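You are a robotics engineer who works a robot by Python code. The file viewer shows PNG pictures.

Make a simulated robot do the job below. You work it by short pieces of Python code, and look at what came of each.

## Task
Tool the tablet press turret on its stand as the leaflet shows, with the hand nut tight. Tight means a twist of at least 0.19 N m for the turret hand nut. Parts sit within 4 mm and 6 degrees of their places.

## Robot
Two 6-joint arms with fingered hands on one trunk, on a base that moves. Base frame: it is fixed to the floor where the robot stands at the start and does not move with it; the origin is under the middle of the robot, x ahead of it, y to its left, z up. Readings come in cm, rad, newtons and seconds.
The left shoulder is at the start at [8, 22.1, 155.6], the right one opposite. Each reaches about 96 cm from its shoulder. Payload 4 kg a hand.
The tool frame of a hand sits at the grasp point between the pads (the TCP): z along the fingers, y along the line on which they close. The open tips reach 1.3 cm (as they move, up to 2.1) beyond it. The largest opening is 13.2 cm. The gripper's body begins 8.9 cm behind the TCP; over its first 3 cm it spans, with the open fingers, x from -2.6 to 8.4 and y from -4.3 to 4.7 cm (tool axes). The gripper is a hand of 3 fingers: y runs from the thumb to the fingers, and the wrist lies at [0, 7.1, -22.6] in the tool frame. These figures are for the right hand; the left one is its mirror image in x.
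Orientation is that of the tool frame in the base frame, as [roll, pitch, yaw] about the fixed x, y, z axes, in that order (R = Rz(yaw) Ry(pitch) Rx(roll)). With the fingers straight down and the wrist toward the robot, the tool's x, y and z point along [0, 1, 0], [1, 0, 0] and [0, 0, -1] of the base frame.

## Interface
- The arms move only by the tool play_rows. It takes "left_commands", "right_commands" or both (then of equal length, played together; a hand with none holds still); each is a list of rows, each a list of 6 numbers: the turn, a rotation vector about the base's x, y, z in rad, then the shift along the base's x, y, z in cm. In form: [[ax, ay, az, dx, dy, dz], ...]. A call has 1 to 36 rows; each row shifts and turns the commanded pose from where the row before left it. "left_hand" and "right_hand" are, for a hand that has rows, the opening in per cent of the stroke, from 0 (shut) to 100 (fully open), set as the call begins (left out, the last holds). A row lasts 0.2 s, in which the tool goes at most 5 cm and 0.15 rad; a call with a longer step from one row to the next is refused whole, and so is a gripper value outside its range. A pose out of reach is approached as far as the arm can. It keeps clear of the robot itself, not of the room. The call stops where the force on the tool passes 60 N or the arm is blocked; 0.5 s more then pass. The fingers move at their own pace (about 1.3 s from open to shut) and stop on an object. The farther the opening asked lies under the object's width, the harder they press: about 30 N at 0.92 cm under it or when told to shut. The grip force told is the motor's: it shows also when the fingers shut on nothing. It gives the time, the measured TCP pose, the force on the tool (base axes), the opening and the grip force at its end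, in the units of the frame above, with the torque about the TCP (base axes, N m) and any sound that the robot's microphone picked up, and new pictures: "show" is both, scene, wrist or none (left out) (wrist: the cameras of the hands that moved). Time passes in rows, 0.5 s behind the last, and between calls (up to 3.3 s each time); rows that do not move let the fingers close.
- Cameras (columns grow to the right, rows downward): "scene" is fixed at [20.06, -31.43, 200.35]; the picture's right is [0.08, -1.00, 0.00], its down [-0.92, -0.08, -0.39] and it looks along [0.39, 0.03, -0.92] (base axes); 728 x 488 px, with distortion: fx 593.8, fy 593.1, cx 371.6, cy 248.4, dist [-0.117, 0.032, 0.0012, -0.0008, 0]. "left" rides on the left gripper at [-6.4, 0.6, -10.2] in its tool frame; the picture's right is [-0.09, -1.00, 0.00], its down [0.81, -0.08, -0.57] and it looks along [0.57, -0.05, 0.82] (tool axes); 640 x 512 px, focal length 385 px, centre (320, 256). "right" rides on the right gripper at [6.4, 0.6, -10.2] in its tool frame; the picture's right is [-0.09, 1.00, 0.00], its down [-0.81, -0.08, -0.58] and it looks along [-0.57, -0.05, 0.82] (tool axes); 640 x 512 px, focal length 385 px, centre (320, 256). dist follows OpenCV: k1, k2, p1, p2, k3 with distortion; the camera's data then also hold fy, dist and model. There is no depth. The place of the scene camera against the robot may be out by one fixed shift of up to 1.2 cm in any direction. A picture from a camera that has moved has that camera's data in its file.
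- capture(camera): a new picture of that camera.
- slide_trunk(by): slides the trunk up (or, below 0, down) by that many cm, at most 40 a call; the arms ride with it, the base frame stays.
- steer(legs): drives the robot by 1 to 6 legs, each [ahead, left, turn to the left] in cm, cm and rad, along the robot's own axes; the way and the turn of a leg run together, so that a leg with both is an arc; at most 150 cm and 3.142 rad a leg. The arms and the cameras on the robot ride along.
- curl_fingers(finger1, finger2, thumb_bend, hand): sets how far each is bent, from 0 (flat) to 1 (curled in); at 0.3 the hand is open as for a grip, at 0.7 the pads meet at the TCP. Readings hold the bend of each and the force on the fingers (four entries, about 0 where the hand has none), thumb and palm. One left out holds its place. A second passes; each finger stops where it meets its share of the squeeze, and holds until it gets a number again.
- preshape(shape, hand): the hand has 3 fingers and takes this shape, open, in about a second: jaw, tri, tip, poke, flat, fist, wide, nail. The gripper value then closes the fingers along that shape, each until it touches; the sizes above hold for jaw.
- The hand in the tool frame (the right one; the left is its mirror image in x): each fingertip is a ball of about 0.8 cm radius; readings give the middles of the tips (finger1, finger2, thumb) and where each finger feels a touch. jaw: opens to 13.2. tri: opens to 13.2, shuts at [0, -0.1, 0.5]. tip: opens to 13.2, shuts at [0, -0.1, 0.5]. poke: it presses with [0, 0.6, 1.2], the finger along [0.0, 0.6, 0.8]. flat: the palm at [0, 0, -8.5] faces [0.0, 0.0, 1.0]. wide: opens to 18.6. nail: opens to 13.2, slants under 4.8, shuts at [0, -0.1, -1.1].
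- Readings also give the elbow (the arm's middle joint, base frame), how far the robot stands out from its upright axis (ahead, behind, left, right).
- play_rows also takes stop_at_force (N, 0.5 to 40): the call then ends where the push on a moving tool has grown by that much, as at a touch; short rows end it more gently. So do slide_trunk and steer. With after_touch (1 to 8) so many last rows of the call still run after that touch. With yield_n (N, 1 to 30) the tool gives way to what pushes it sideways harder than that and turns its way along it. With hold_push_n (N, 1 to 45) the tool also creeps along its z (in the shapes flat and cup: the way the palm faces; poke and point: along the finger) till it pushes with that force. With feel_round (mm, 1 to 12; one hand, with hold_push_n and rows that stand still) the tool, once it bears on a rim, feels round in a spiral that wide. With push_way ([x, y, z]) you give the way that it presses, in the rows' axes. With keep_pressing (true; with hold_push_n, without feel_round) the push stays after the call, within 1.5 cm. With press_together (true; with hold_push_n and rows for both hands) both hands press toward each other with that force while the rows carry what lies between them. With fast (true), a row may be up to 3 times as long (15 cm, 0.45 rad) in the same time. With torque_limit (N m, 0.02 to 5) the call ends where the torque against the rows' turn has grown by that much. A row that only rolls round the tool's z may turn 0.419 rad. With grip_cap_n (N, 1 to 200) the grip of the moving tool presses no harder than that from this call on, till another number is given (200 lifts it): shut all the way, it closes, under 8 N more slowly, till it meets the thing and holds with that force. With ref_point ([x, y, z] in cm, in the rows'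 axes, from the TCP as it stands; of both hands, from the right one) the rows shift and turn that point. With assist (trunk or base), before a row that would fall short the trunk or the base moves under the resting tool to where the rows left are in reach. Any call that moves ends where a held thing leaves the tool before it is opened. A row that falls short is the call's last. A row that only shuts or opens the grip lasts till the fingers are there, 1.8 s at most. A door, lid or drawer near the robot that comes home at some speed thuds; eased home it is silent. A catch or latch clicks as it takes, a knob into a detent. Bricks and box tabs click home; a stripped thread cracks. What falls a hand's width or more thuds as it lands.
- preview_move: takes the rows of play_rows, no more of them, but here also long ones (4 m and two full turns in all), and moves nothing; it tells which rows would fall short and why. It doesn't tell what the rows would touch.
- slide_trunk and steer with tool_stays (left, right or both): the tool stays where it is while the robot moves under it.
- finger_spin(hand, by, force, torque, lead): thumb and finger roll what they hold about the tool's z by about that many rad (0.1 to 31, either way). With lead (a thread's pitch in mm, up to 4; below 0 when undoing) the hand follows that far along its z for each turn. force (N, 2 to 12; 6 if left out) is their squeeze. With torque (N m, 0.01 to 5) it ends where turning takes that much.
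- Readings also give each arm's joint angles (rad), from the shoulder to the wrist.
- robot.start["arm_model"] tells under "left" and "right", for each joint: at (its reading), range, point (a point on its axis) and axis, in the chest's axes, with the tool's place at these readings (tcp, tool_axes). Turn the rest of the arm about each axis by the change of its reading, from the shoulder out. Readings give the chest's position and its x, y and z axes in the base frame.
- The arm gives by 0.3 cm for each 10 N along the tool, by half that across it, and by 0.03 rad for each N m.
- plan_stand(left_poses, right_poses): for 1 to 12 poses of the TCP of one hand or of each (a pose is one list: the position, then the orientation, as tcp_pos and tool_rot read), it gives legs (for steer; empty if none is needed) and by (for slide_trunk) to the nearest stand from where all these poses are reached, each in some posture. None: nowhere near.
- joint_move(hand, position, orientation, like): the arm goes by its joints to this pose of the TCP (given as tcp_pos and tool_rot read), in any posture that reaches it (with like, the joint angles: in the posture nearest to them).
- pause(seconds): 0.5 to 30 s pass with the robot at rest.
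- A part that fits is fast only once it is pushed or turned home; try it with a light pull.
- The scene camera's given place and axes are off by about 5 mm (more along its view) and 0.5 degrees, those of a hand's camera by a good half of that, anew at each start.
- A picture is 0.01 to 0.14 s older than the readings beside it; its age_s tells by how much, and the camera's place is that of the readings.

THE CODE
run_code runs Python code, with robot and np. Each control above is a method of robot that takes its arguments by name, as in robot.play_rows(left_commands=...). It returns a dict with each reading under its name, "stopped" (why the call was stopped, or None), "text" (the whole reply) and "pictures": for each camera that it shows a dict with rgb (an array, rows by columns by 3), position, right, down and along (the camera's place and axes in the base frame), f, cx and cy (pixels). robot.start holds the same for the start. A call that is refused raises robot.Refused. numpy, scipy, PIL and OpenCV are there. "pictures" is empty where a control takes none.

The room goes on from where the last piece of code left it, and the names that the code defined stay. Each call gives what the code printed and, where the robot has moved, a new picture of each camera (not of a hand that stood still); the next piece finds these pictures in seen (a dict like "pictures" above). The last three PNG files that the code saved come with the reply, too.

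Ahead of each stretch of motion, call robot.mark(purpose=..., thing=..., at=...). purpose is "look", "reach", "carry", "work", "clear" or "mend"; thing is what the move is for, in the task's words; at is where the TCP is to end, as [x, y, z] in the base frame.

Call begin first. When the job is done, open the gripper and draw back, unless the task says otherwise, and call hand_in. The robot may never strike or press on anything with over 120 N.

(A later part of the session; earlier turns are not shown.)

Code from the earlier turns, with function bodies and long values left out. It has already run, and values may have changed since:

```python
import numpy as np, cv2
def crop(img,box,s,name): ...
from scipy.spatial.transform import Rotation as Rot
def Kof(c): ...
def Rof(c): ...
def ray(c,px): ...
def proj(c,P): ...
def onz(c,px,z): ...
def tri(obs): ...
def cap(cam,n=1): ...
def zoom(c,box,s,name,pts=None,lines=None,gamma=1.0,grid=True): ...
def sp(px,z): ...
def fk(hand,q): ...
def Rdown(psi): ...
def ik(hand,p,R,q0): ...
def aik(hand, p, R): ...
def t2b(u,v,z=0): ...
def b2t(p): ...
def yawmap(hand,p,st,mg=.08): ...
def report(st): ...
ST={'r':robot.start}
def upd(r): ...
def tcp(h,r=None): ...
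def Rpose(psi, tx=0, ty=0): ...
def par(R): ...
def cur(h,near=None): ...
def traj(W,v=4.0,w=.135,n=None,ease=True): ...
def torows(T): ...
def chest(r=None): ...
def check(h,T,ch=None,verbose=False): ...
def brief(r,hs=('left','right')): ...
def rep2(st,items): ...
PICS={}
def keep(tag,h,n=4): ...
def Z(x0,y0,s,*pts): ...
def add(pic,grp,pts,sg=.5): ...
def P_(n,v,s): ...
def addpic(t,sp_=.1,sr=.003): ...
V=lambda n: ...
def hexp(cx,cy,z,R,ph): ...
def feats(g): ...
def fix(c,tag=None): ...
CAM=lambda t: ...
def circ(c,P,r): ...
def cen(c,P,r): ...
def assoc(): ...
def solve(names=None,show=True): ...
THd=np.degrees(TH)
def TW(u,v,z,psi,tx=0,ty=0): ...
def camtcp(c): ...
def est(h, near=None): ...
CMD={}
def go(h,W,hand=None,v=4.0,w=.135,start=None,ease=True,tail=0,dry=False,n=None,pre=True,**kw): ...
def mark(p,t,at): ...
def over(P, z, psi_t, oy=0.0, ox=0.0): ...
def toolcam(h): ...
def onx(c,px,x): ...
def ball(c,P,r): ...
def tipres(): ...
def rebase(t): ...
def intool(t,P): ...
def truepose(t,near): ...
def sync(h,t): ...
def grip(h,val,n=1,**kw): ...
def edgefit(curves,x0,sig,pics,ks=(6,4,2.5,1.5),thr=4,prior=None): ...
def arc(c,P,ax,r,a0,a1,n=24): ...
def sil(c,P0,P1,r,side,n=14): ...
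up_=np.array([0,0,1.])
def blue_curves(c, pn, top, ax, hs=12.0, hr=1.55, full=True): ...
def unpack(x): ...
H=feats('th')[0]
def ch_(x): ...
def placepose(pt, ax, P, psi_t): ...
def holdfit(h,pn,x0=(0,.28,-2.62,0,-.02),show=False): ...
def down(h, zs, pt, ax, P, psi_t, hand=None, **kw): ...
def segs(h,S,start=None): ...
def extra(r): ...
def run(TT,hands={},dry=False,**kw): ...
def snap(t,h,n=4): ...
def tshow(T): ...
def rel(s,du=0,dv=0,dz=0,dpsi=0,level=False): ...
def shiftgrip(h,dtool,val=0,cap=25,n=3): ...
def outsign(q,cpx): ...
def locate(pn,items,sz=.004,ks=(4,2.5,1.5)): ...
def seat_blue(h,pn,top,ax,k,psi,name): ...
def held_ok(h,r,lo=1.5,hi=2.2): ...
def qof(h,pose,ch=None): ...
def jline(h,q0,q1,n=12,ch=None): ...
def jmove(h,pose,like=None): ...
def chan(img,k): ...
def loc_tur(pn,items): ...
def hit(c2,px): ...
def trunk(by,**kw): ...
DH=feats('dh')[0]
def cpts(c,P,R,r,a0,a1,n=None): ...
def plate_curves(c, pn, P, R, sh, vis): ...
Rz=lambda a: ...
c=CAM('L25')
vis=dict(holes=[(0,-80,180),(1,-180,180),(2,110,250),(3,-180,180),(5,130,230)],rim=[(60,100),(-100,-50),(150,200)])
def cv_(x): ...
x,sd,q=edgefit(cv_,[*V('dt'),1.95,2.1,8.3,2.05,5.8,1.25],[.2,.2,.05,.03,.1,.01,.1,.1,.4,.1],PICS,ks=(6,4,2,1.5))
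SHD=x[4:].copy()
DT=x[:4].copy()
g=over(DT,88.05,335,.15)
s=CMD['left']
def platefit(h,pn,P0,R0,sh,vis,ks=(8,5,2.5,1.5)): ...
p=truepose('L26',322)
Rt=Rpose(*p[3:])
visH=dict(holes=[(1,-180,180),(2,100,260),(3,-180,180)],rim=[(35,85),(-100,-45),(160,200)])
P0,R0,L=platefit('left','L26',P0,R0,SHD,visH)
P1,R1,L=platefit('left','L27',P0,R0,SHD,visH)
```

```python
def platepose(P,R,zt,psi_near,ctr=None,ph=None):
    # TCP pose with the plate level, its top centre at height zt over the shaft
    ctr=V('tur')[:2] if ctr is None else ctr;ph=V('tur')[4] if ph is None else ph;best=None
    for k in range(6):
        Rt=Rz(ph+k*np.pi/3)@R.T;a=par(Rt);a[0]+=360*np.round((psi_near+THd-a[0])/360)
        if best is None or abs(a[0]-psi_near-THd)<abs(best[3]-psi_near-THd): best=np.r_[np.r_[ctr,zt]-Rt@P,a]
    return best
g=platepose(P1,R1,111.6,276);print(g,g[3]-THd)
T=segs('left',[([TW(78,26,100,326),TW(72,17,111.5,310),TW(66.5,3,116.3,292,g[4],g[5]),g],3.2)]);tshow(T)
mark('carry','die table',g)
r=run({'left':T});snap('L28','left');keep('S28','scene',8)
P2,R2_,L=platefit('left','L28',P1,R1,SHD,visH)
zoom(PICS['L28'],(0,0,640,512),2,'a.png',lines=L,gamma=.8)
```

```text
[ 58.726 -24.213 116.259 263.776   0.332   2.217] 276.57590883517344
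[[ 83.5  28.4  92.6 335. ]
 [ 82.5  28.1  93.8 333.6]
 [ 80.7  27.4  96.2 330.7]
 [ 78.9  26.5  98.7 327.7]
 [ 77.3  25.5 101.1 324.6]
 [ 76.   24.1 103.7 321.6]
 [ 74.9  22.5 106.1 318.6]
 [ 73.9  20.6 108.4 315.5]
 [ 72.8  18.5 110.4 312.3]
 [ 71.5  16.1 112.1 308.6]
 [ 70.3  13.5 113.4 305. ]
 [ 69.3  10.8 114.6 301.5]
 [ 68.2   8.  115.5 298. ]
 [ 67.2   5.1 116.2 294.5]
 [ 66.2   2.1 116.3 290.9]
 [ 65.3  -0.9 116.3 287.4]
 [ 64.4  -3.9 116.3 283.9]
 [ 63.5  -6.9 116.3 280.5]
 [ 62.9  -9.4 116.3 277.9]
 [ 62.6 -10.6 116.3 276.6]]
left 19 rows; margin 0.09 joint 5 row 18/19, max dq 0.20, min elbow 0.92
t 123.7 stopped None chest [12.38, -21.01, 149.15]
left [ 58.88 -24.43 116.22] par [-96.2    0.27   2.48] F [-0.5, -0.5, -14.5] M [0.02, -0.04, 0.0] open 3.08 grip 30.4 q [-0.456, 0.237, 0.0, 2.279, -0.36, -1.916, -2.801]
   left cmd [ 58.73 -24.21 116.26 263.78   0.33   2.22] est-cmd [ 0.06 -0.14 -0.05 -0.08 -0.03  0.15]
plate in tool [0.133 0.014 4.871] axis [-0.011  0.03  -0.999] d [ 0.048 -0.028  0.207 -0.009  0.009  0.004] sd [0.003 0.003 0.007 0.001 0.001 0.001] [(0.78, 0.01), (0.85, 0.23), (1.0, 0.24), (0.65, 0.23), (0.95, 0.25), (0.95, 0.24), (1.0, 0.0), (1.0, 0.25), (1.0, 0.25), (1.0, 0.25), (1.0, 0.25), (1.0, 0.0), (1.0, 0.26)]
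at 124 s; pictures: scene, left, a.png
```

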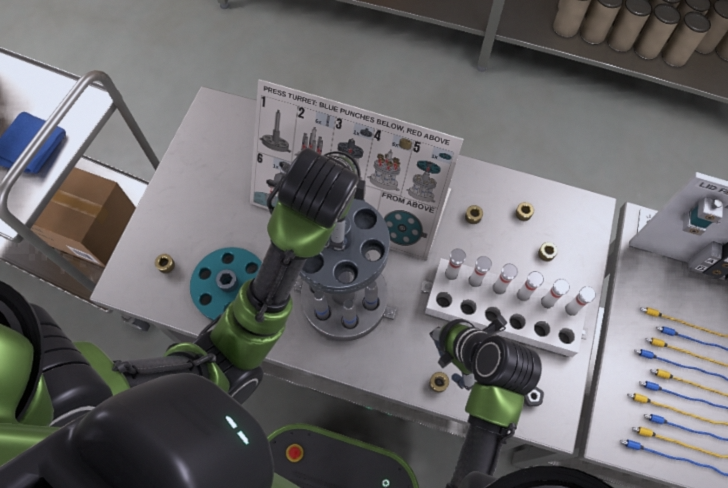

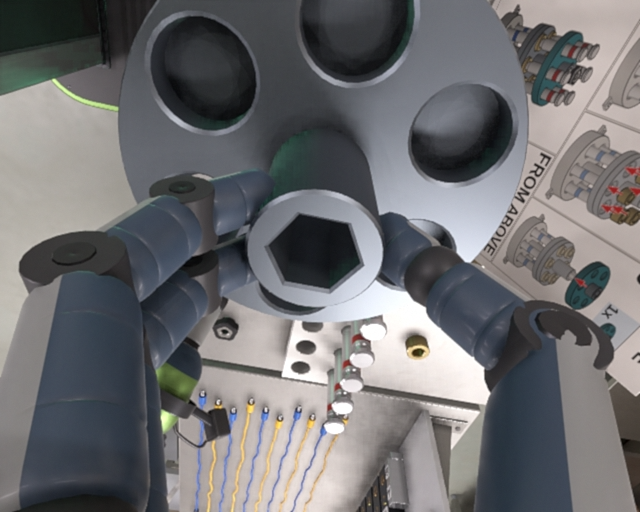

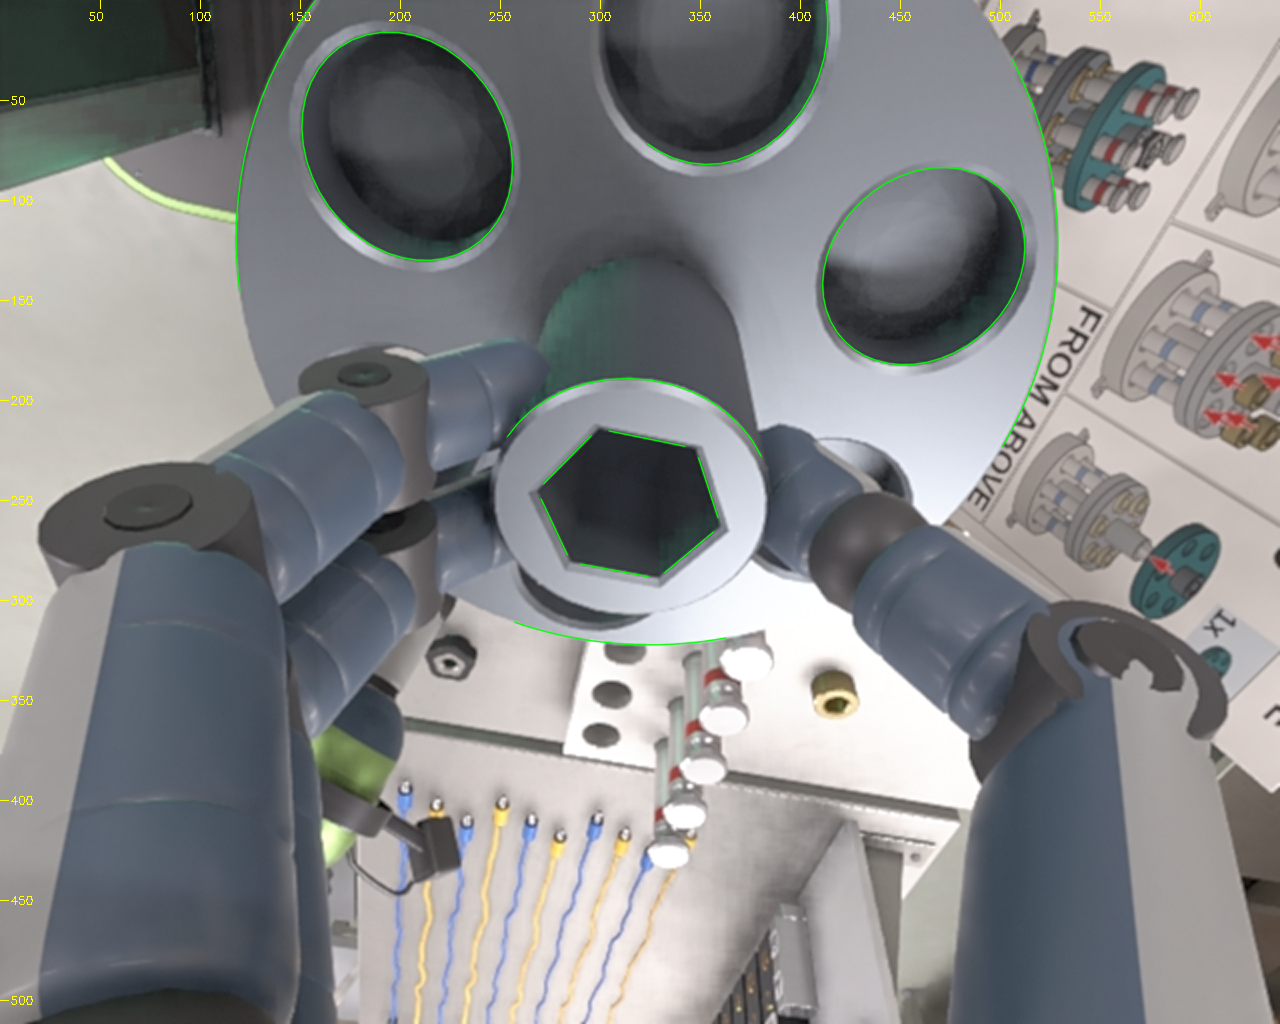

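```python
p=truepose('L28',264);Rt=Rpose(*p[3:]);Pw=p[:3]+Rt@P2;Rw=Rt@R2_
print('hand says',Pw,'axis',Rw[:,2],'phase',(np.degrees(np.arctan2(Rw[1,0],Rw[0,0])-V('tur')[4])+30)%60-30,'shaft',V('tur')[:2])
S=CAM('S0');hs=[Pw+5.8*(np.cos(k*np.pi/3)*Rw[:,0]+np.sin(k*np.pi/3)*Rw[:,1]) for k in range(6)]
pp=proj(S,hs);ks_=[k for k in range(6) if pp[k][0]>338 and pp[k][1]>240];print(pp,ks_)
def cv_(x):
    o=[]
    for k in ks_:
        Q=Pw+Rz(x[2])@(hs[k]-Pw)+np.r_[x[:2],-.17];q=arc(S,Q,Rw[:,2],1.93,-180,180,40);o.append(('S28',q,'l',outsign(q,proj(S,Q))))
    return o
xs,sd,q=edgefit(cv_,[0,0,0],[.3,.3,.02],PICS,ks=(3,2,1.2));print('scene offset',xs,q)
zoom(PICS['S28'],(290,190,400,310),8,'a.png',lines=[k[1] for k in cv_(xs)]+[circ(S,Pw+np.r_[xs[:2],-.1],8.3)],gamma=.8)
c=CAM('L28');zoom(PICS['L28'],(270,310,450,450),6,'b.png',lines=[circ(c,P,1.72) for P in feats('bh')[0]]+[circ(c,P,1.85) for P in feats('die')[0]]+[circ(c,P-[0,0,.15],1.58) for P in feats('rt')[0]])
```

```text
hand says [ 58.558 -24.459 111.338] axis [0.012 0.009 1.   ] phase -0.28558342630496725 shaft [ 58.495 -24.266]
[[365.036 218.358]
 [332.12  208.962]
 [305.5   230.003]
 [311.557 261.751]
 [345.632 271.96 ]
 [372.473 249.581]] [4, 5]
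scene offset [-0.027  0.017 -0.002] [(1.0, 0.26), (0.85, 0.2)]
at 124 s; pictures: a.png, b.png
```

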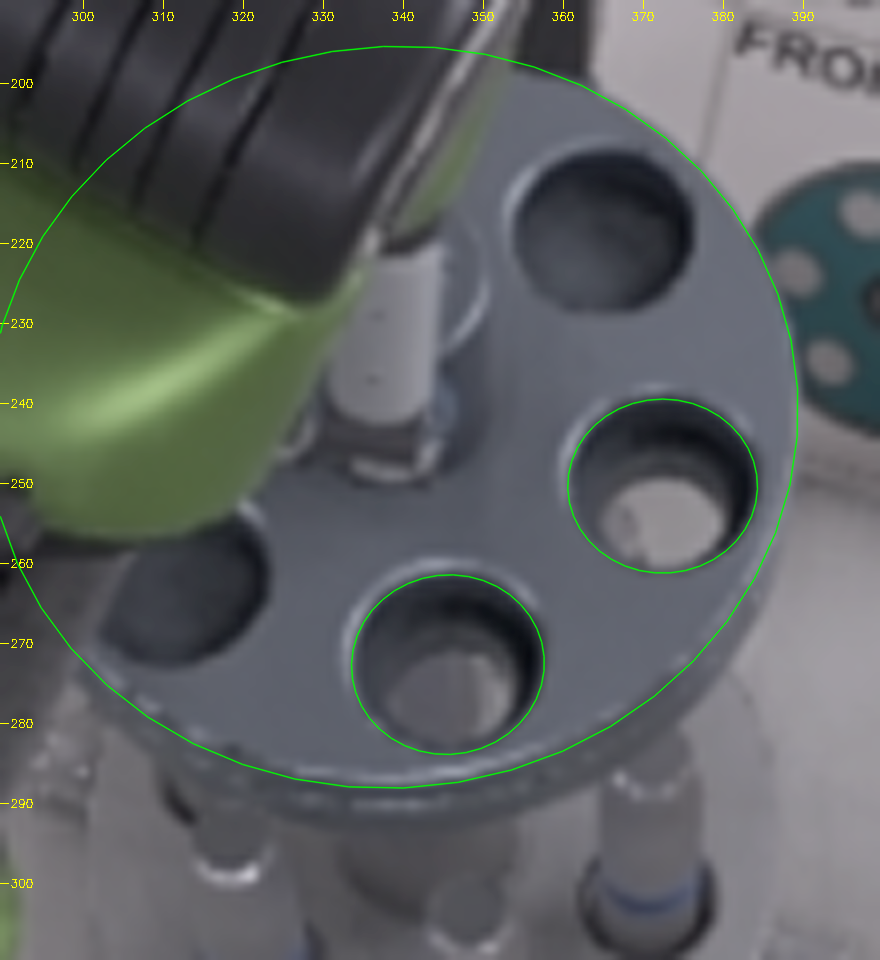

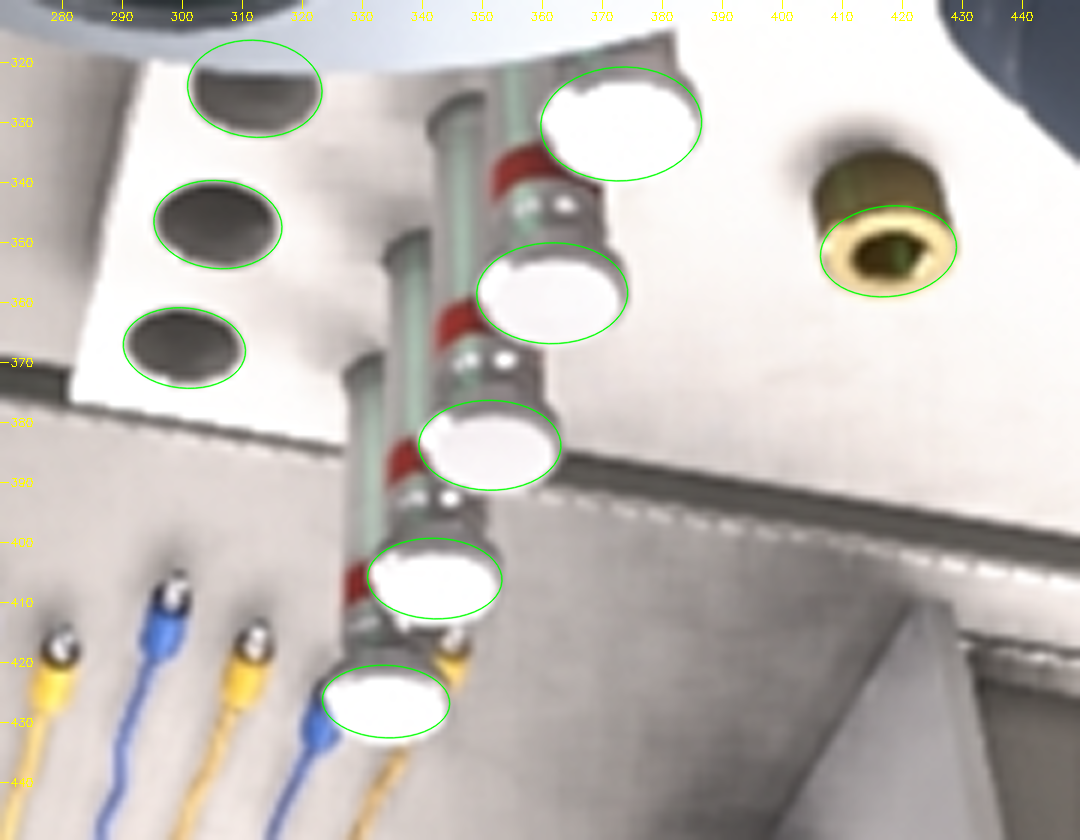

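```python
sync('left','L28')
def lower_plate(h,P,R,zs,psi,**kw):
    T=np.array([CMD[h]]+[platepose(P,R,z,psi) for z in zs]);T[1:,3]+=360*np.round((T[0,3]-T[1,3])/360)
    print(len(T)-1,check(h,T));r=upd(robot.play_rows(**{h+'_commands':torows(T)},**kw));brief(r,(h,));e=est(h,T[-1][3])
    CMD[h]=T[-1].copy() if not r['stopped'] else e;print('  est-cmd',(e-T[-1]).round(2),'plate top at',e[:3]+Rpose(*e[3:])@P);extra(r);return r
zs=[110.9,110.4,109.95,109.5,109.1,108.7,108.3,107.9,107.4,106.9]+list(np.arange(106.4,95.9,-.5))+[95.55,95.25,95.0,94.8,94.65]
print(len(zs))
mark('carry','die table',platepose(P2,R2_,94.7,276))
r=lower_plate('left',P2,R2_,zs,276,stop_at_force=11)
snap('L29','left');keep('S29','scene',4)
P3,R3,L=platefit('left','L29',P2,R2_,SHD,dict(visH,hex=[]))
p=truepose('L29',264);print('plate top',p[:3]+Rpose(*p[3:])@P3)
```

```text
sync [ 0.06 -0.14 -0.05 -0.08 -0.03  0.15]
36
36 margin 0.11 joint 5 row 1/36, max dq 0.02, min elbow 2.02
t 131.8 stopped stopped in row 36 (left hand): the force on the tool changed by as much as was asked; the commanded pose now lies on the row's line, as far along as the tool got chest [12.36, -21.05, 149.14]
left [ 58.78 -24.16 100.09] par [-95.67   0.77   1.92] F [0.2, -3.5, -12.7] M [0.03, -0.07, 0.04] open 3.05 grip 30.2 q [-0.464, -0.021, 0.0, 2.039, -0.358, -1.45, -2.62]
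  est-cmd [-0.01 -0.01  0.53  0.27  0.07  0.3 ] plate top at [ 58.46  -24.272  95.185]
   ["stopped in row 36 (left hand): the force on the tool changed by as much as was asked; the commanded pose now lies on the row's line, as far along as the tool got"]
plate in tool [ 0.218 -0.11   5.213] axis [-0.015  0.031 -0.999] d [ 0.085 -0.123  0.342  0.001  0.004  0.007] sd [0.004 0.004 0.009 0.001 0.001 0.001] [(0.91, 0.15), (0.85, 0.16), (1.0, 0.23), (0.7, 0.2), (1.0, 0.48), (0.35, 0.48), (0.94, 0.05)]
plate top [ 58.563 -24.363  94.837]
at 132 s; pictures: scene, left
```

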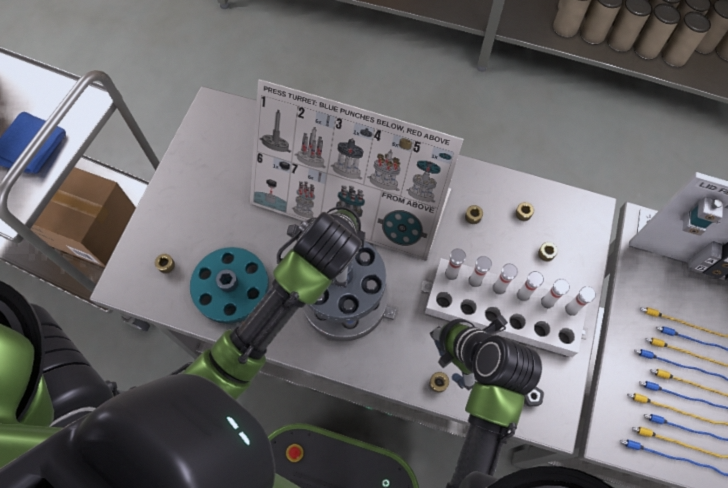

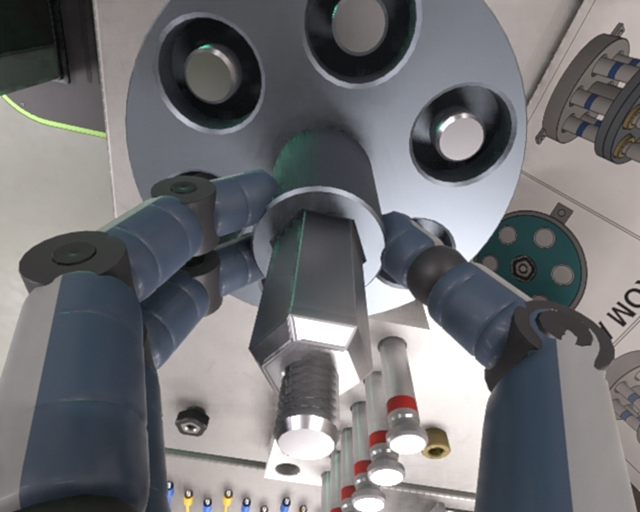

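```python
mark('clear','die table',CMD['left']);grip('left',44)
snap('L30','left');keep('S30','scene',6)
P4,R4,L=platefit('left','L30',P3,R3,SHD,dict(visH,hex=[]))
p=truepose('L30',264);Rt=Rpose(*p[3:]);Pw=p[:3]+Rt@P4;Rw=Rt@R4
print('plate top',Pw,'axis',Rw[:,2],'phase',(np.degrees(np.arctan2(Rw[1,0],Rw[0,0])-V('tur')[4])+30)%60-30)
c=CAM('L30');t=V('tur')
def hexl(c,z,a,ctr=None):
    ctr=t[:2] if ctr is None else ctr
    return proj(c,[[ctr[0]+a/.866*np.cos(t[4]+np.pi/6+k*np.pi/3),ctr[1]+a/.866*np.sin(t[4]+np.pi/6+k*np.pi/3),z] for k in range(7)])
zoom(PICS['L30'],(220,170,400,480),4,'a.png',lines=[hexl(c,104.5,1.15,Pw),circ(c,np.r_[Pw[:2],106.5],.5)])
zoom(PICS['L30'],(130,0,540,220),3,'b.png',lines=L+[circ(c,np.r_[h_[:2],94.6],.99) for h_ in H])
```

```text
t 133.2 stopped None chest [12.06, -21.01, 149.15]
left [ 58.61 -24.01 100.02] par [-95.9    0.82   1.79] F [0.1, 0.1, -0.8] M [0.01, -0.02, 0.01] open 5.74 grip 0.0 q [-0.461, -0.023, 0.0, 2.035, -0.358, -1.443, -2.621]
  tips [[-1.21, 3.54, 0.51], [1.13, 3.66, 0.45], [0.03, -3.89, 0.48]] ff [0.0, 0.1, 0.0, 0.0, 0.1, 0.0]
plate in tool [ 0.376 -0.15   5.165] axis [-0.011  0.029 -1.   ] d [ 0.158 -0.04  -0.049 -0.002 -0.004  0.   ] sd [0.004 0.004 0.01  0.001 0.001 0.001] [(0.89, 0.21), (0.9, 0.12), (1.0, 0.22), (0.7, 0.13), (1.0, 0.45), (0.05, 0.27), (0.94, 0.09)]
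plate top [ 58.534 -24.338  94.866] axis [ 0.004 -0.     1.   ] phase -0.20964432170408998
at 133 s; pictures: scene, left, a.png, b.png
```

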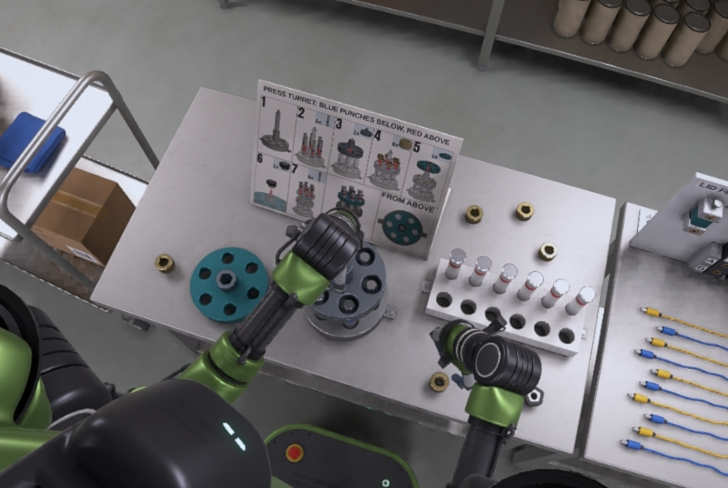

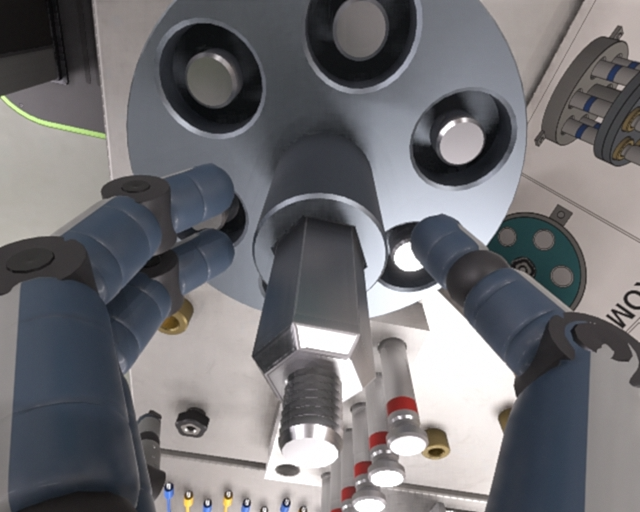

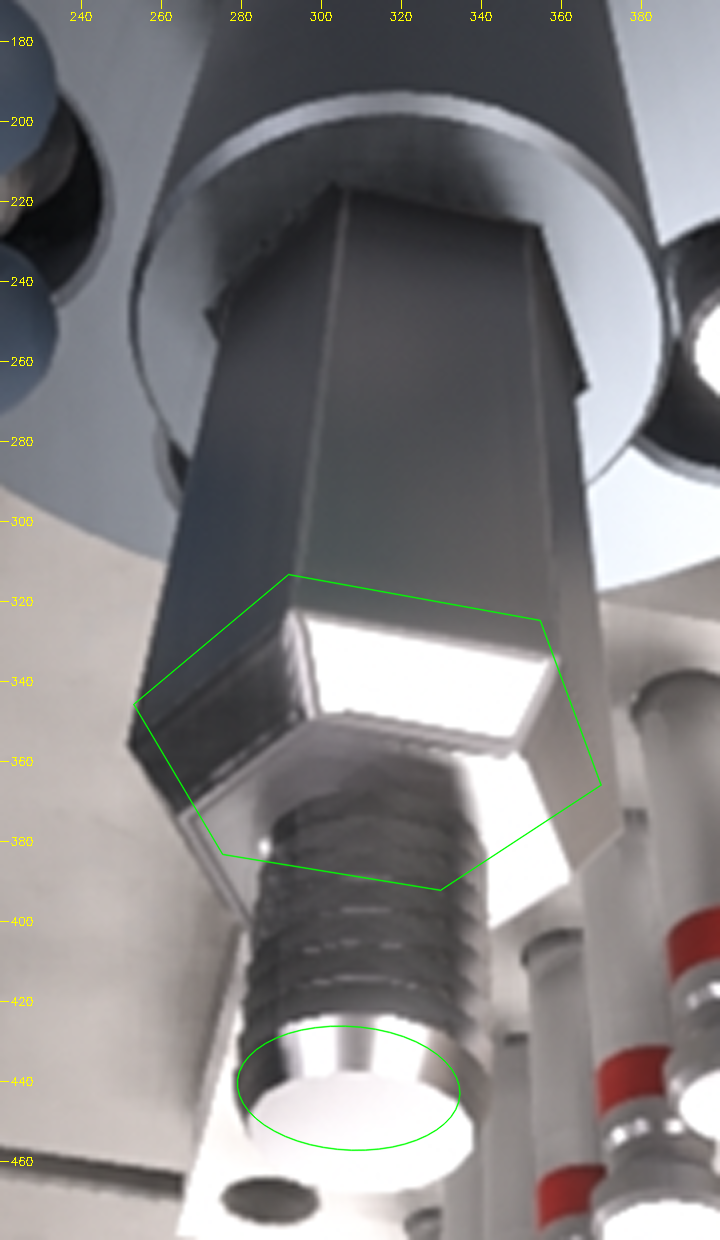

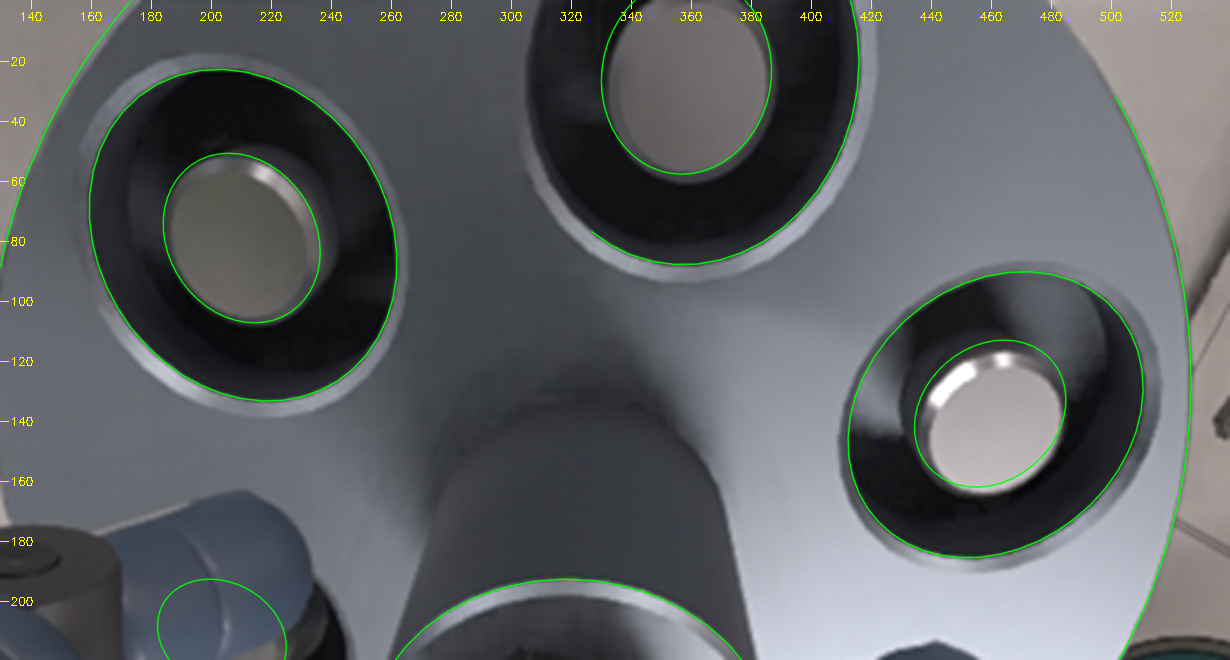

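```python
ZD=94.85;PH=V('tur')[4]-np.radians(.2);CT=np.array([58.51,-24.29]);DP=hexp(CT[0],CT[1],ZD,5.8,PH)
ST['r']=dict(ST['r']);snap('R30','right')
def die_curves(c,pn,P,z,sh,bottom=True,full=True):
    # P centre of the top face; sh: outer r, bore r, height
    q=arc(c,P-z*.15,z,sh[1],-180,180,44);o=[(pn,q,'l',outsign(q,proj(c,P)))]
    o.append((pn,arc(c,P-z*.06,z,sh[0]-.06,*((110,250) if full else (150,210)),18),'gold',0))
    o.append((pn,arc(c,P-z*.12,z,sh[0],-50,50,14),'l',0))
    if bottom: o.append((pn,arc(c,P-z*(sh[2]-.12),z,sh[0],-60,60,16),'gold',0))
    return o
D4=feats('die')[0][3];cs={t:CAM(t) for t in ('R30','R24','R2','L2','R21','R19')}
def cv_(x):
    o=[]
    for i,(t,c) in enumerate(cs.items()):
        o+=die_curves(c,t,x[:3]+np.r_[x[6+2*i:8+2*i],0],up_,x[3:6])
    return o
x,sd,q=edgefit(cv_,[*D4,1.85,1.05,2.15]+[0]*12,[.3,.3,.2,.1,.1,.3]+[.08]*12,PICS,ks=(4,2.5,1.5));print(x,sd[:6],q)
zoom(PICS['R30'],(270,85,370,185),9,'a.png',lines=[k[1] for k in cv_(x) if k[0]=='R30'])
zoom(PICS['R19'],(350,365,425,440),10,'b.png',lines=[k[1] for k in cv_(x) if k[0]=='R19'])
```

```text
[ 42.479 -44.823  82.444   1.901   0.999   2.283   0.029   0.053   0.035   0.085  -0.066  -0.067  -0.109  -0.037   0.075   0.056   0.007  -0.089] [0.044 0.048 0.039 0.006 0.004 0.017] [(1.0, 0.24), (1.0, 0.17), (1.0, 0.17), (0.88, 0.51), (1.0, 0.24), (1.0, 0.25), (1.0, 0.17), (0.62, 0.41), (0.98, 0.2), (1.0, 0.07), (1.0, 0.18), (1.0, 0.23), (1.0, 0.51), (1.0, 0.47), (1.0, 0.3), (1.0, 0.23), (0.98, 0.3), (1.0, 0.14), (1.0, 0.22), (1.0, 0.34), (0.95, 0.5), (1.0, 0.22), (0.64, 0.46), (1.0, 0.31)]
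at 133 s; pictures: a.png, b.png
```

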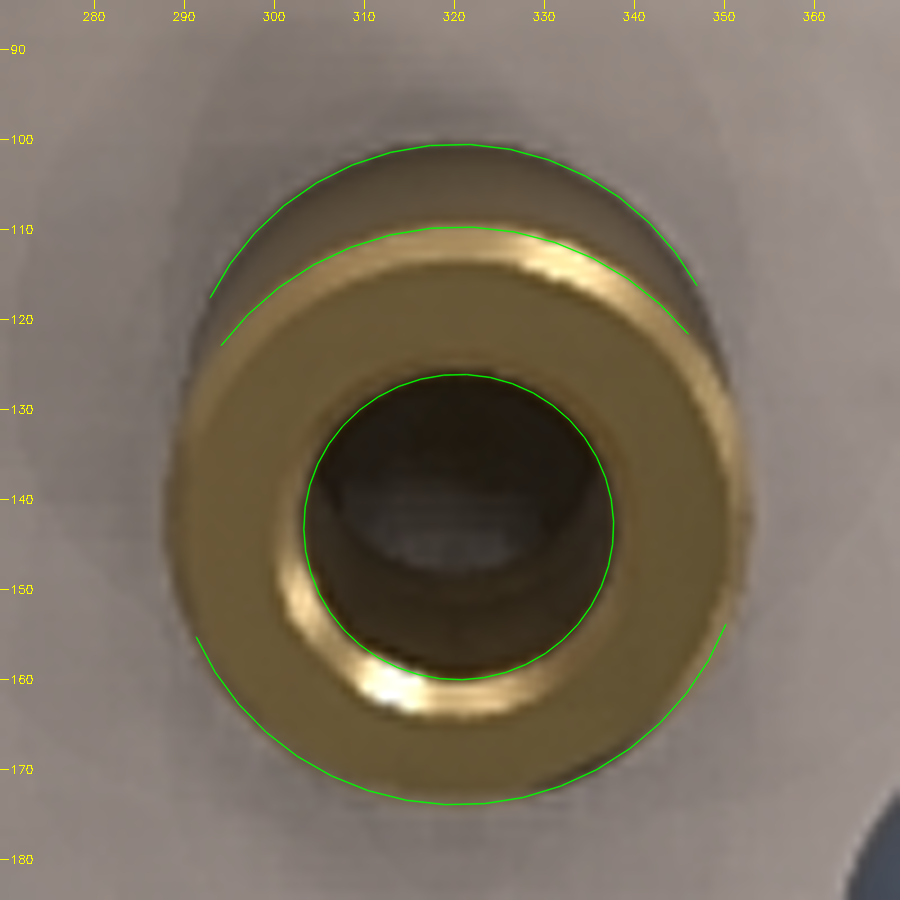

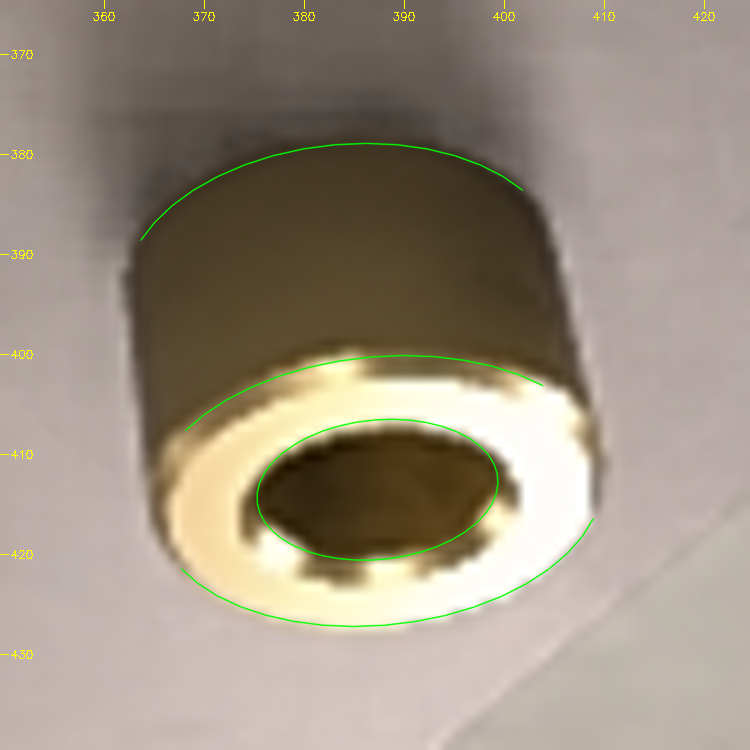

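```python
SHDIE=np.array([1.89,1.0,2.3]);DI=feats('die')[0].copy();DI[:,2]=82.44;DI[3,:2]=x[:2]
CMD['left']=truepose('L30',264);CMD['right']=truepose('R30',312)
s=CMD['left'];gl=over(DI[4],82.25,337,.15);gr=over(DI[3],82.25,335,.2)
TL=segs('left',[([rel(s,-.1,2.5,.6),rel(s,-.5,7,.8,6,True),TW(59,14,95,312),rel(gl,0,0,4.5)],3.8),([gl],1.6)])
TR=segs('right',[([rel(gr,0,0,5),gr],1.8)]);TR=np.r_[np.repeat(TR[:1],len(TL)-len(TR),0),TR]
mark('reach','dies',gr)
r=run({'left':TL,'right':TR},{'left':42,'right':42})
snap('L31','left');snap('R31','right')
def diefit(h,pn,P0=(0,.15,-.2),z0=(0,0,-1.),free=True,ks=(8,5,2.5,1.5),full=False):
    cT=toolcam(h);P0=np.array(P0,float);z0=np.array(z0,float)
    def un(x): z=z0+np.r_[x[3:5],0];return P0+x[:3],z/np.linalg.norm(z)
    def cv(x): P,z=un(x);return die_curves(cT,pn,P,z,SHDIE,full=full)
    x,sd,q=edgefit(cv,np.zeros(5),[.3,.3,.1]+[.03 if free else .001]*2,PICS,ks=ks);P,z=un(x);print(h,'die in tool',P,'axis',z,'sd',sd,q)
    return P,z,[k[1] for k in cv(x)]
Pl,zl,L=diefit('left','L31',free=False);zoom(PICS['L31'],(220,140,420,310),5,'a.png',lines=L)
Pr,zr,L=diefit('right','R31',free=False);zoom(PICS['R31'],(220,140,420,310),5,'b.png',lines=L)
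```

```text
left 18 rows; margin 0.32 joint 6 row 2/18, max dq 0.09, min elbow 1.53
right 18 rows; margin 0.40 joint 3 row 1/18, max dq 0.07, min elbow 1.80
t 138.1 stopped None chest [12.14, -20.95, 149.24]
left [62.87 15.51 82.28] par [-35.81  -0.13  -0.12] F [0.8, 0.0, 0.6] M [-0.01, -0.02, 0.0] open 5.5 grip 0.1 q [0.534, -0.051, 0.0, 1.536, -0.487, -0.948, -2.33]
right [ 42.78 -44.68  82.33] par [-38.16   0.06   0.02] F [-0.1, 0.0, 0.1] M [-0.02, 0.01, 0.01] open 5.56 grip 0.0 q [0.031, -0.354, 0.0, 1.808, 0.679, -1.222, 1.817]
   left cmd [ 62.82  15.52  82.25 324.2    0.     0.  ] est-cmd [ 0.03 -0.03  0.07 -0.04 -0.08 -0.1 ]
   right cmd [ 42.6  -44.67  82.25 322.2    0.     0.  ] est-cmd [ 0.05  0.04  0.03 -0.39  0.09  0.12]
left die in tool [ 0.036 -0.015 -0.158] axis [ 0. -0. -1.] sd [0.012 0.005 0.02  0.001 0.001] [(1.0, 0.46), (1.0, 0.3), (1.0, 0.49), (1.0, 0.23)]
right die in tool [ 0.016  0.198 -0.207] axis [-0.  0. -1.] sd [0.011 0.005 0.02  0.001 0.001] [(1.0, 0.48), (1.0, 0.54), (0.86, 0.01), (1.0, 0.13)]
at 138 s; pictures: scene, right, left, a.png, b.png
```

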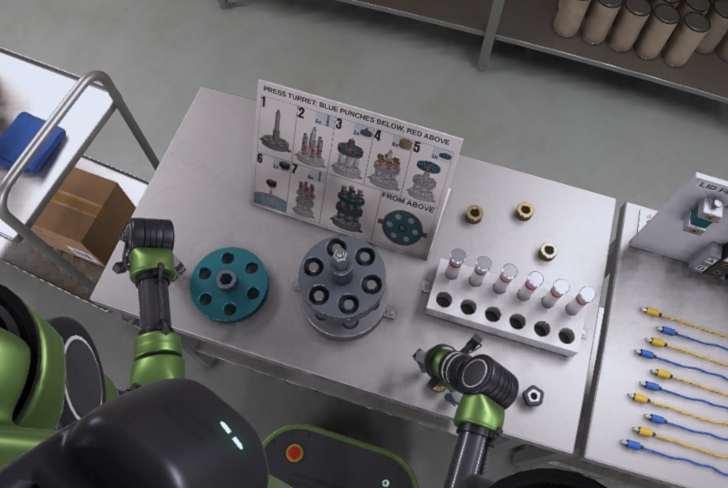

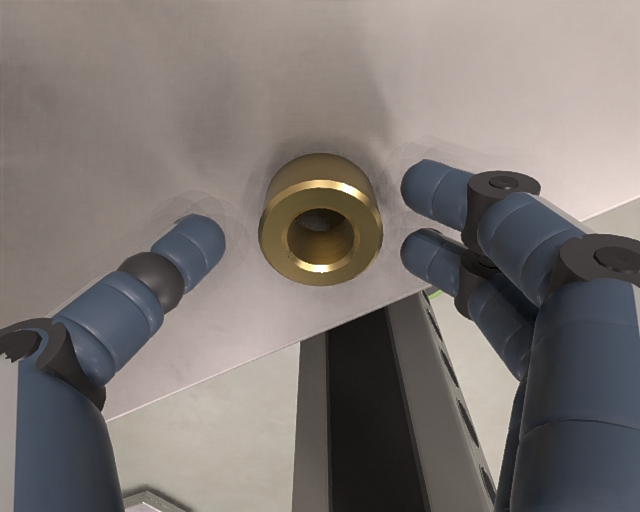

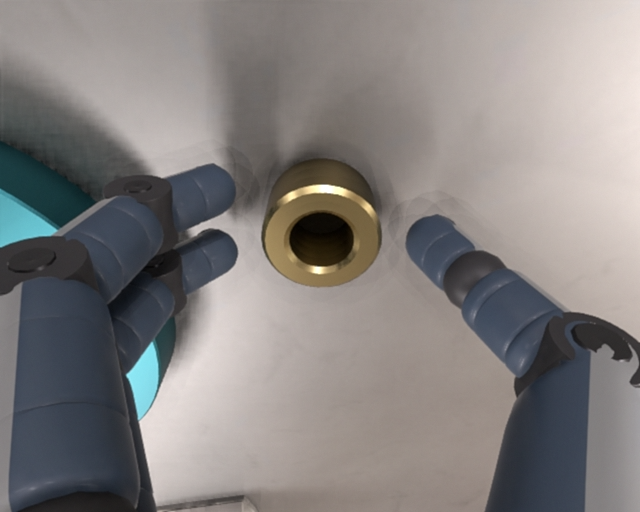

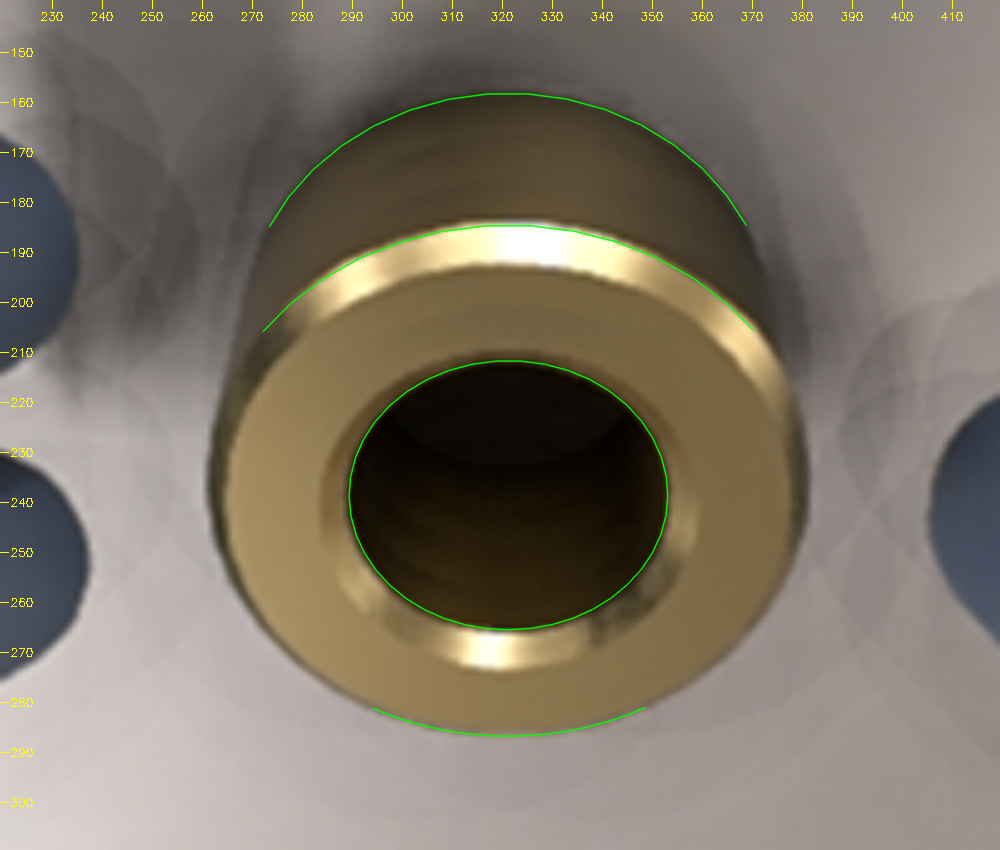

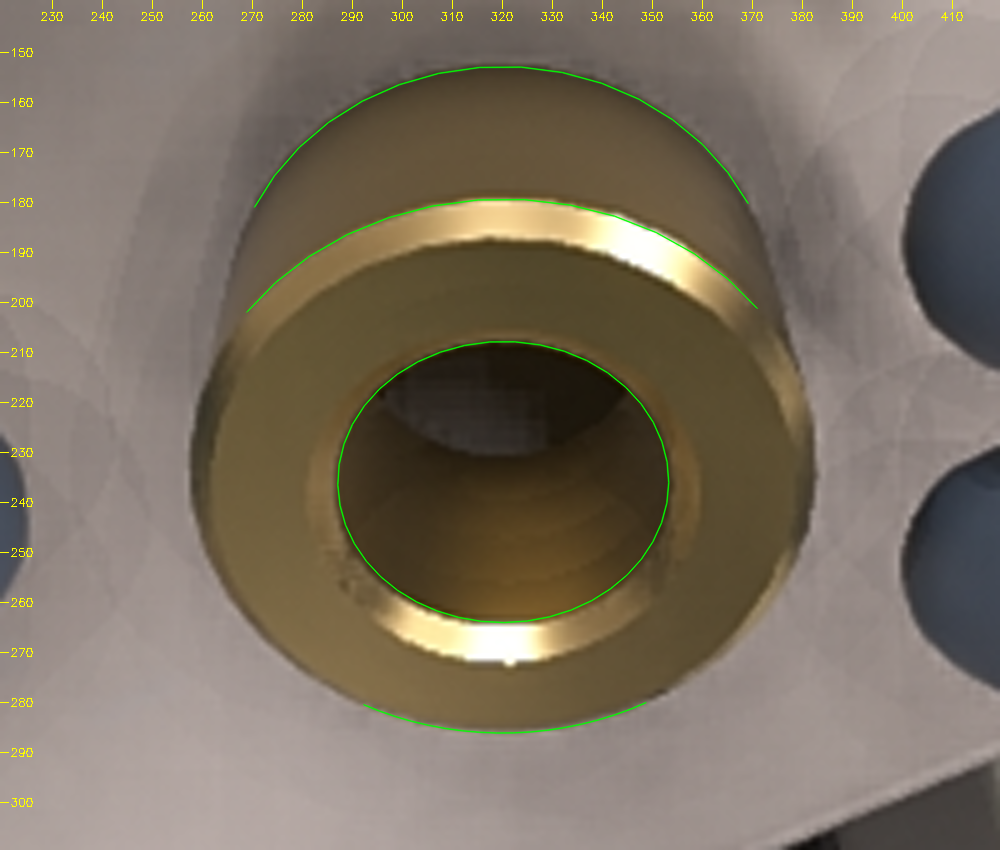

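```python
r=upd(robot.play_rows(left_commands=[[0.]*6]*4,right_commands=[[0.]*6]*4,left_hand=0,right_hand=0,grip_cap_n=10));brief(r)
for h in ('left','right'): print(r[h+'_fingertips'],r[h+'_finger forces'])
snap('L32','left');snap('R32','right')
Pl,zl,L=diefit('left','L32',Pl);Pr,zr,L=diefit('right','R32',Pr)
def diepose(P,z,k,zb,psi): return placepose(P-z*2.3,-z,np.r_[DP[k][:2],zb],psi)
if all(3.0<r[h+'_opening']<4 and min(np.array(r[h+'_finger forces'])[[0,1,4]])>1.5 for h in ('left','right')):
    g=diepose(Pr,zr,2,95.8,345);print(g)
    sr=CMD['right'];sl=CMD['left']
    TR=segs('right',[([rel(sr,0,0,3),TW(52,-31,94,337),TW(54,-23,98.6,341),TW(56.2,-15.5,98.3,344),g],3.2)]);tshow(TR)
    TL=segs('left',[([rel(sl,0,0,3),TW(57,24,92,333),TW(56,14,97,325)],2.4)])
    mark('carry','die 1',g);r=run({'left':TL,'right':TR})
    snap('R33','right');snap('L33','left')
    Pr,zr,L=diefit('right','R33',Pr,zr);c=CAM('R33')
    zoom(PICS['R33'],(100,60,540,380),3,'a.png',lines=L+[circ(c,P-[0,0,.17],1.93) for P in DP]+[circ(c,np.r_[CT,ZD-.1],8.3)],gamma=.8)
```

```text
t 140.5 stopped None chest [12.15, -20.96, 149.24]
left [62.89 15.5  82.27] par [-35.81  -0.13  -0.12] F [0.0, 0.3, -0.4] M [-0.04, 0.03, 0.02] open 2.95 grip 9.7 q [0.534, -0.049, 0.0, 1.534, -0.485, -0.949, -2.33]
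right [ 42.78 -44.68  82.3 ] par [-38.16   0.13   0.11] F [-0.6, -0.2, 0.6] M [0.05, 0.01, -0.02] open 3.04 grip 9.0 q [0.031, -0.354, 0.0, 1.808, 0.679, -1.22, 1.817]
[[-1.07, 2.29, 0.46], [1.19, 2.31, 0.51], [-0.01, -2.32, 0.45]] [4.5, 4.8, 0.0, 0.0, 9.1, 0.0]
[[1.21, 2.25, 0.5], [-1.23, 2.31, 0.51], [-0.03, -2.4, 0.38]] [4.6, 4.5, 0.0, 0.1, 8.7, 0.0]
left die in tool [ 0.03   0.094 -0.166] axis [ 0.    -0.002 -1.   ] sd [0.012 0.006 0.02  0.005 0.008] [(1.0, 0.26), (1.0, 0.24), (0.93, 0.5), (0.94, 0.04)]
right die in tool [ 0.039  0.08  -0.242] axis [-0.001  0.011 -1.   ] sd [0.011 0.006 0.02  0.004 0.007] [(0.98, 0.48), (1.0, 0.4), (0.86, 0.23), (0.94, 0.21)]
at 141 s; pictures: scene, right, left
```

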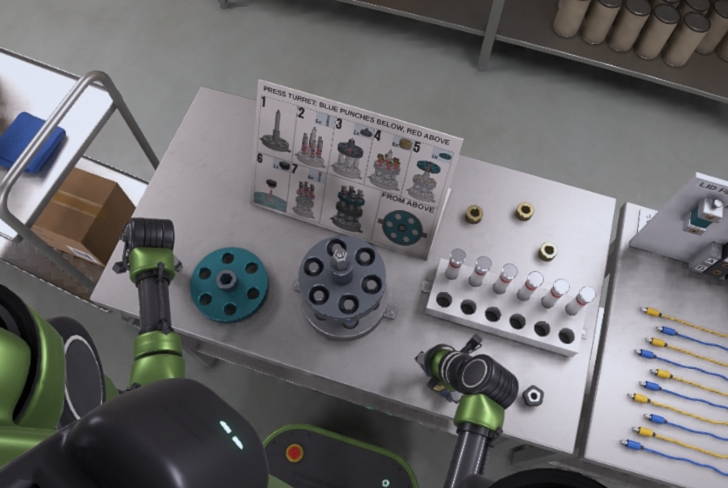

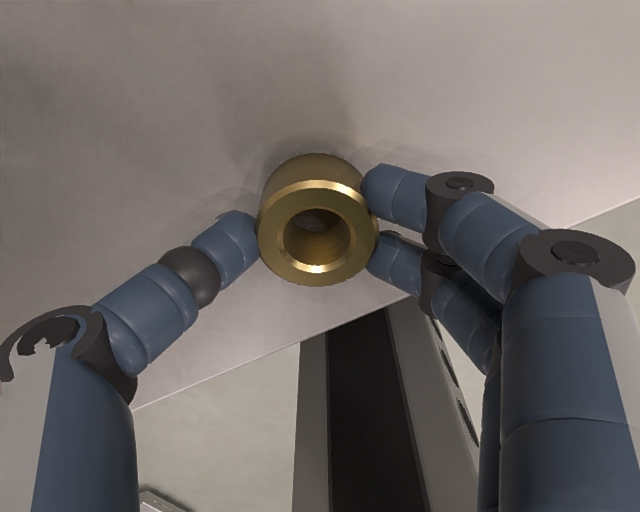

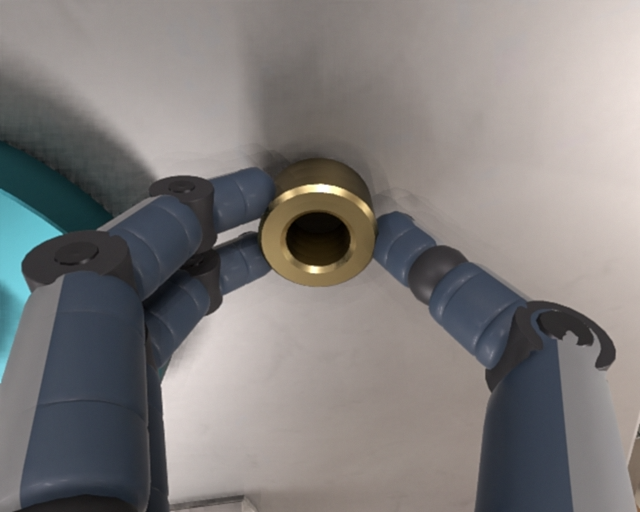

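```python
g=diepose(Pr,np.array([0,0,-1.]),2,95.8,345);print(g)
sr=CMD['right'];sl=CMD['left']
TR=segs('right',[([rel(sr,0,0,3),TW(52,-31,94,337),TW(54,-23,98.6,341),TW(56.2,-15.5,98.3,344),g],3.2)]);tshow(TR)
TL=segs('left',[([rel(sl,0,0,3),TW(57,24,92,333),TW(56,14,97,325)],2.4)])
mark('carry','die 1',g);r=run({'left':TL,'right':TR})
snap('R33','right');snap('L33','left')
Pr,zr,L=diefit('right','R33',Pr,zr);c=CAM('R33')
zoom(PICS['R33'],(100,60,540,380),3,'a.png',lines=L+[circ(c,P-[0,0,.17],1.93) for P in DP]+[circ(c,np.r_[CT,ZD-.1],8.3)],gamma=.8)
```

```text
[ 52.972 -25.914  97.858 332.2     0.      0.   ]
[[ 51.4 -34.1  82.2 335. ]
 [ 51.4 -34.1  83.8 335. ]
 [ 51.5 -34.   86.8 335.1]
 [ 51.6 -33.2  89.7 335.6]
 [ 51.8 -32.   92.4 336.4]
 [ 52.2 -30.2  94.9 337.4]
 [ 52.7 -28.   96.7 338.6]
 [ 53.4 -25.4  98.1 339.9]
 [ 54.1 -22.5  98.6 341.2]
 [ 54.9 -19.6  98.5 342.4]
 [ 55.7 -16.7  98.4 343.5]
 [ 56.7 -14.5  98.1 344.5]
 [ 57.4 -13.5  97.9 345. ]]
left 11 rows; margin 0.41 joint 3 row 11/11, max dq 0.08, min elbow 1.53
right 12 rows; margin 0.38 joint 3 row 7/12, max dq 0.10, min elbow 1.79
t 143.5 stopped None chest [12.17, -20.88, 149.16]
left [57.84  1.22 96.98] par [-47.73   0.13  -0.23] F [0.6, -1.0, -1.0] M [0.01, 0.0, 0.02] open 2.94 grip 10.0 q [0.136, -0.26, 0.0, 2.164, -0.503, -1.401, -2.36]
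right [ 53.01 -25.84  98.02] par [-27.85  -0.26   0.07] F [0.3, 0.0, -0.7] M [-0.01, 0.0, -0.02] open 3.03 grip 10.3 q [-0.56, -0.007, 0.0, 1.951, 0.454, -1.414, 2.445]
   left cmd [ 57.71   1.25  97.   312.2    0.     0.  ] est-cmd [-0.05 -0.03  0.03  0.04  0.14 -0.36]
   right cmd [ 52.97 -25.91  97.86 332.2    0.     0.  ] est-cmd [-0.04  0.15  0.08  0.01 -0.25  0.04]
right die in tool [ 0.079  0.084 -0.304] axis [-0.027  0.01  -1.   ] sd [0.011 0.006 0.02  0.004 0.006] [(1.0, 0.27), (0.94, 0.5), (0.93, 0.2), (1.0, 0.2)]
at 143 s; pictures: scene, right, left, a.png
```

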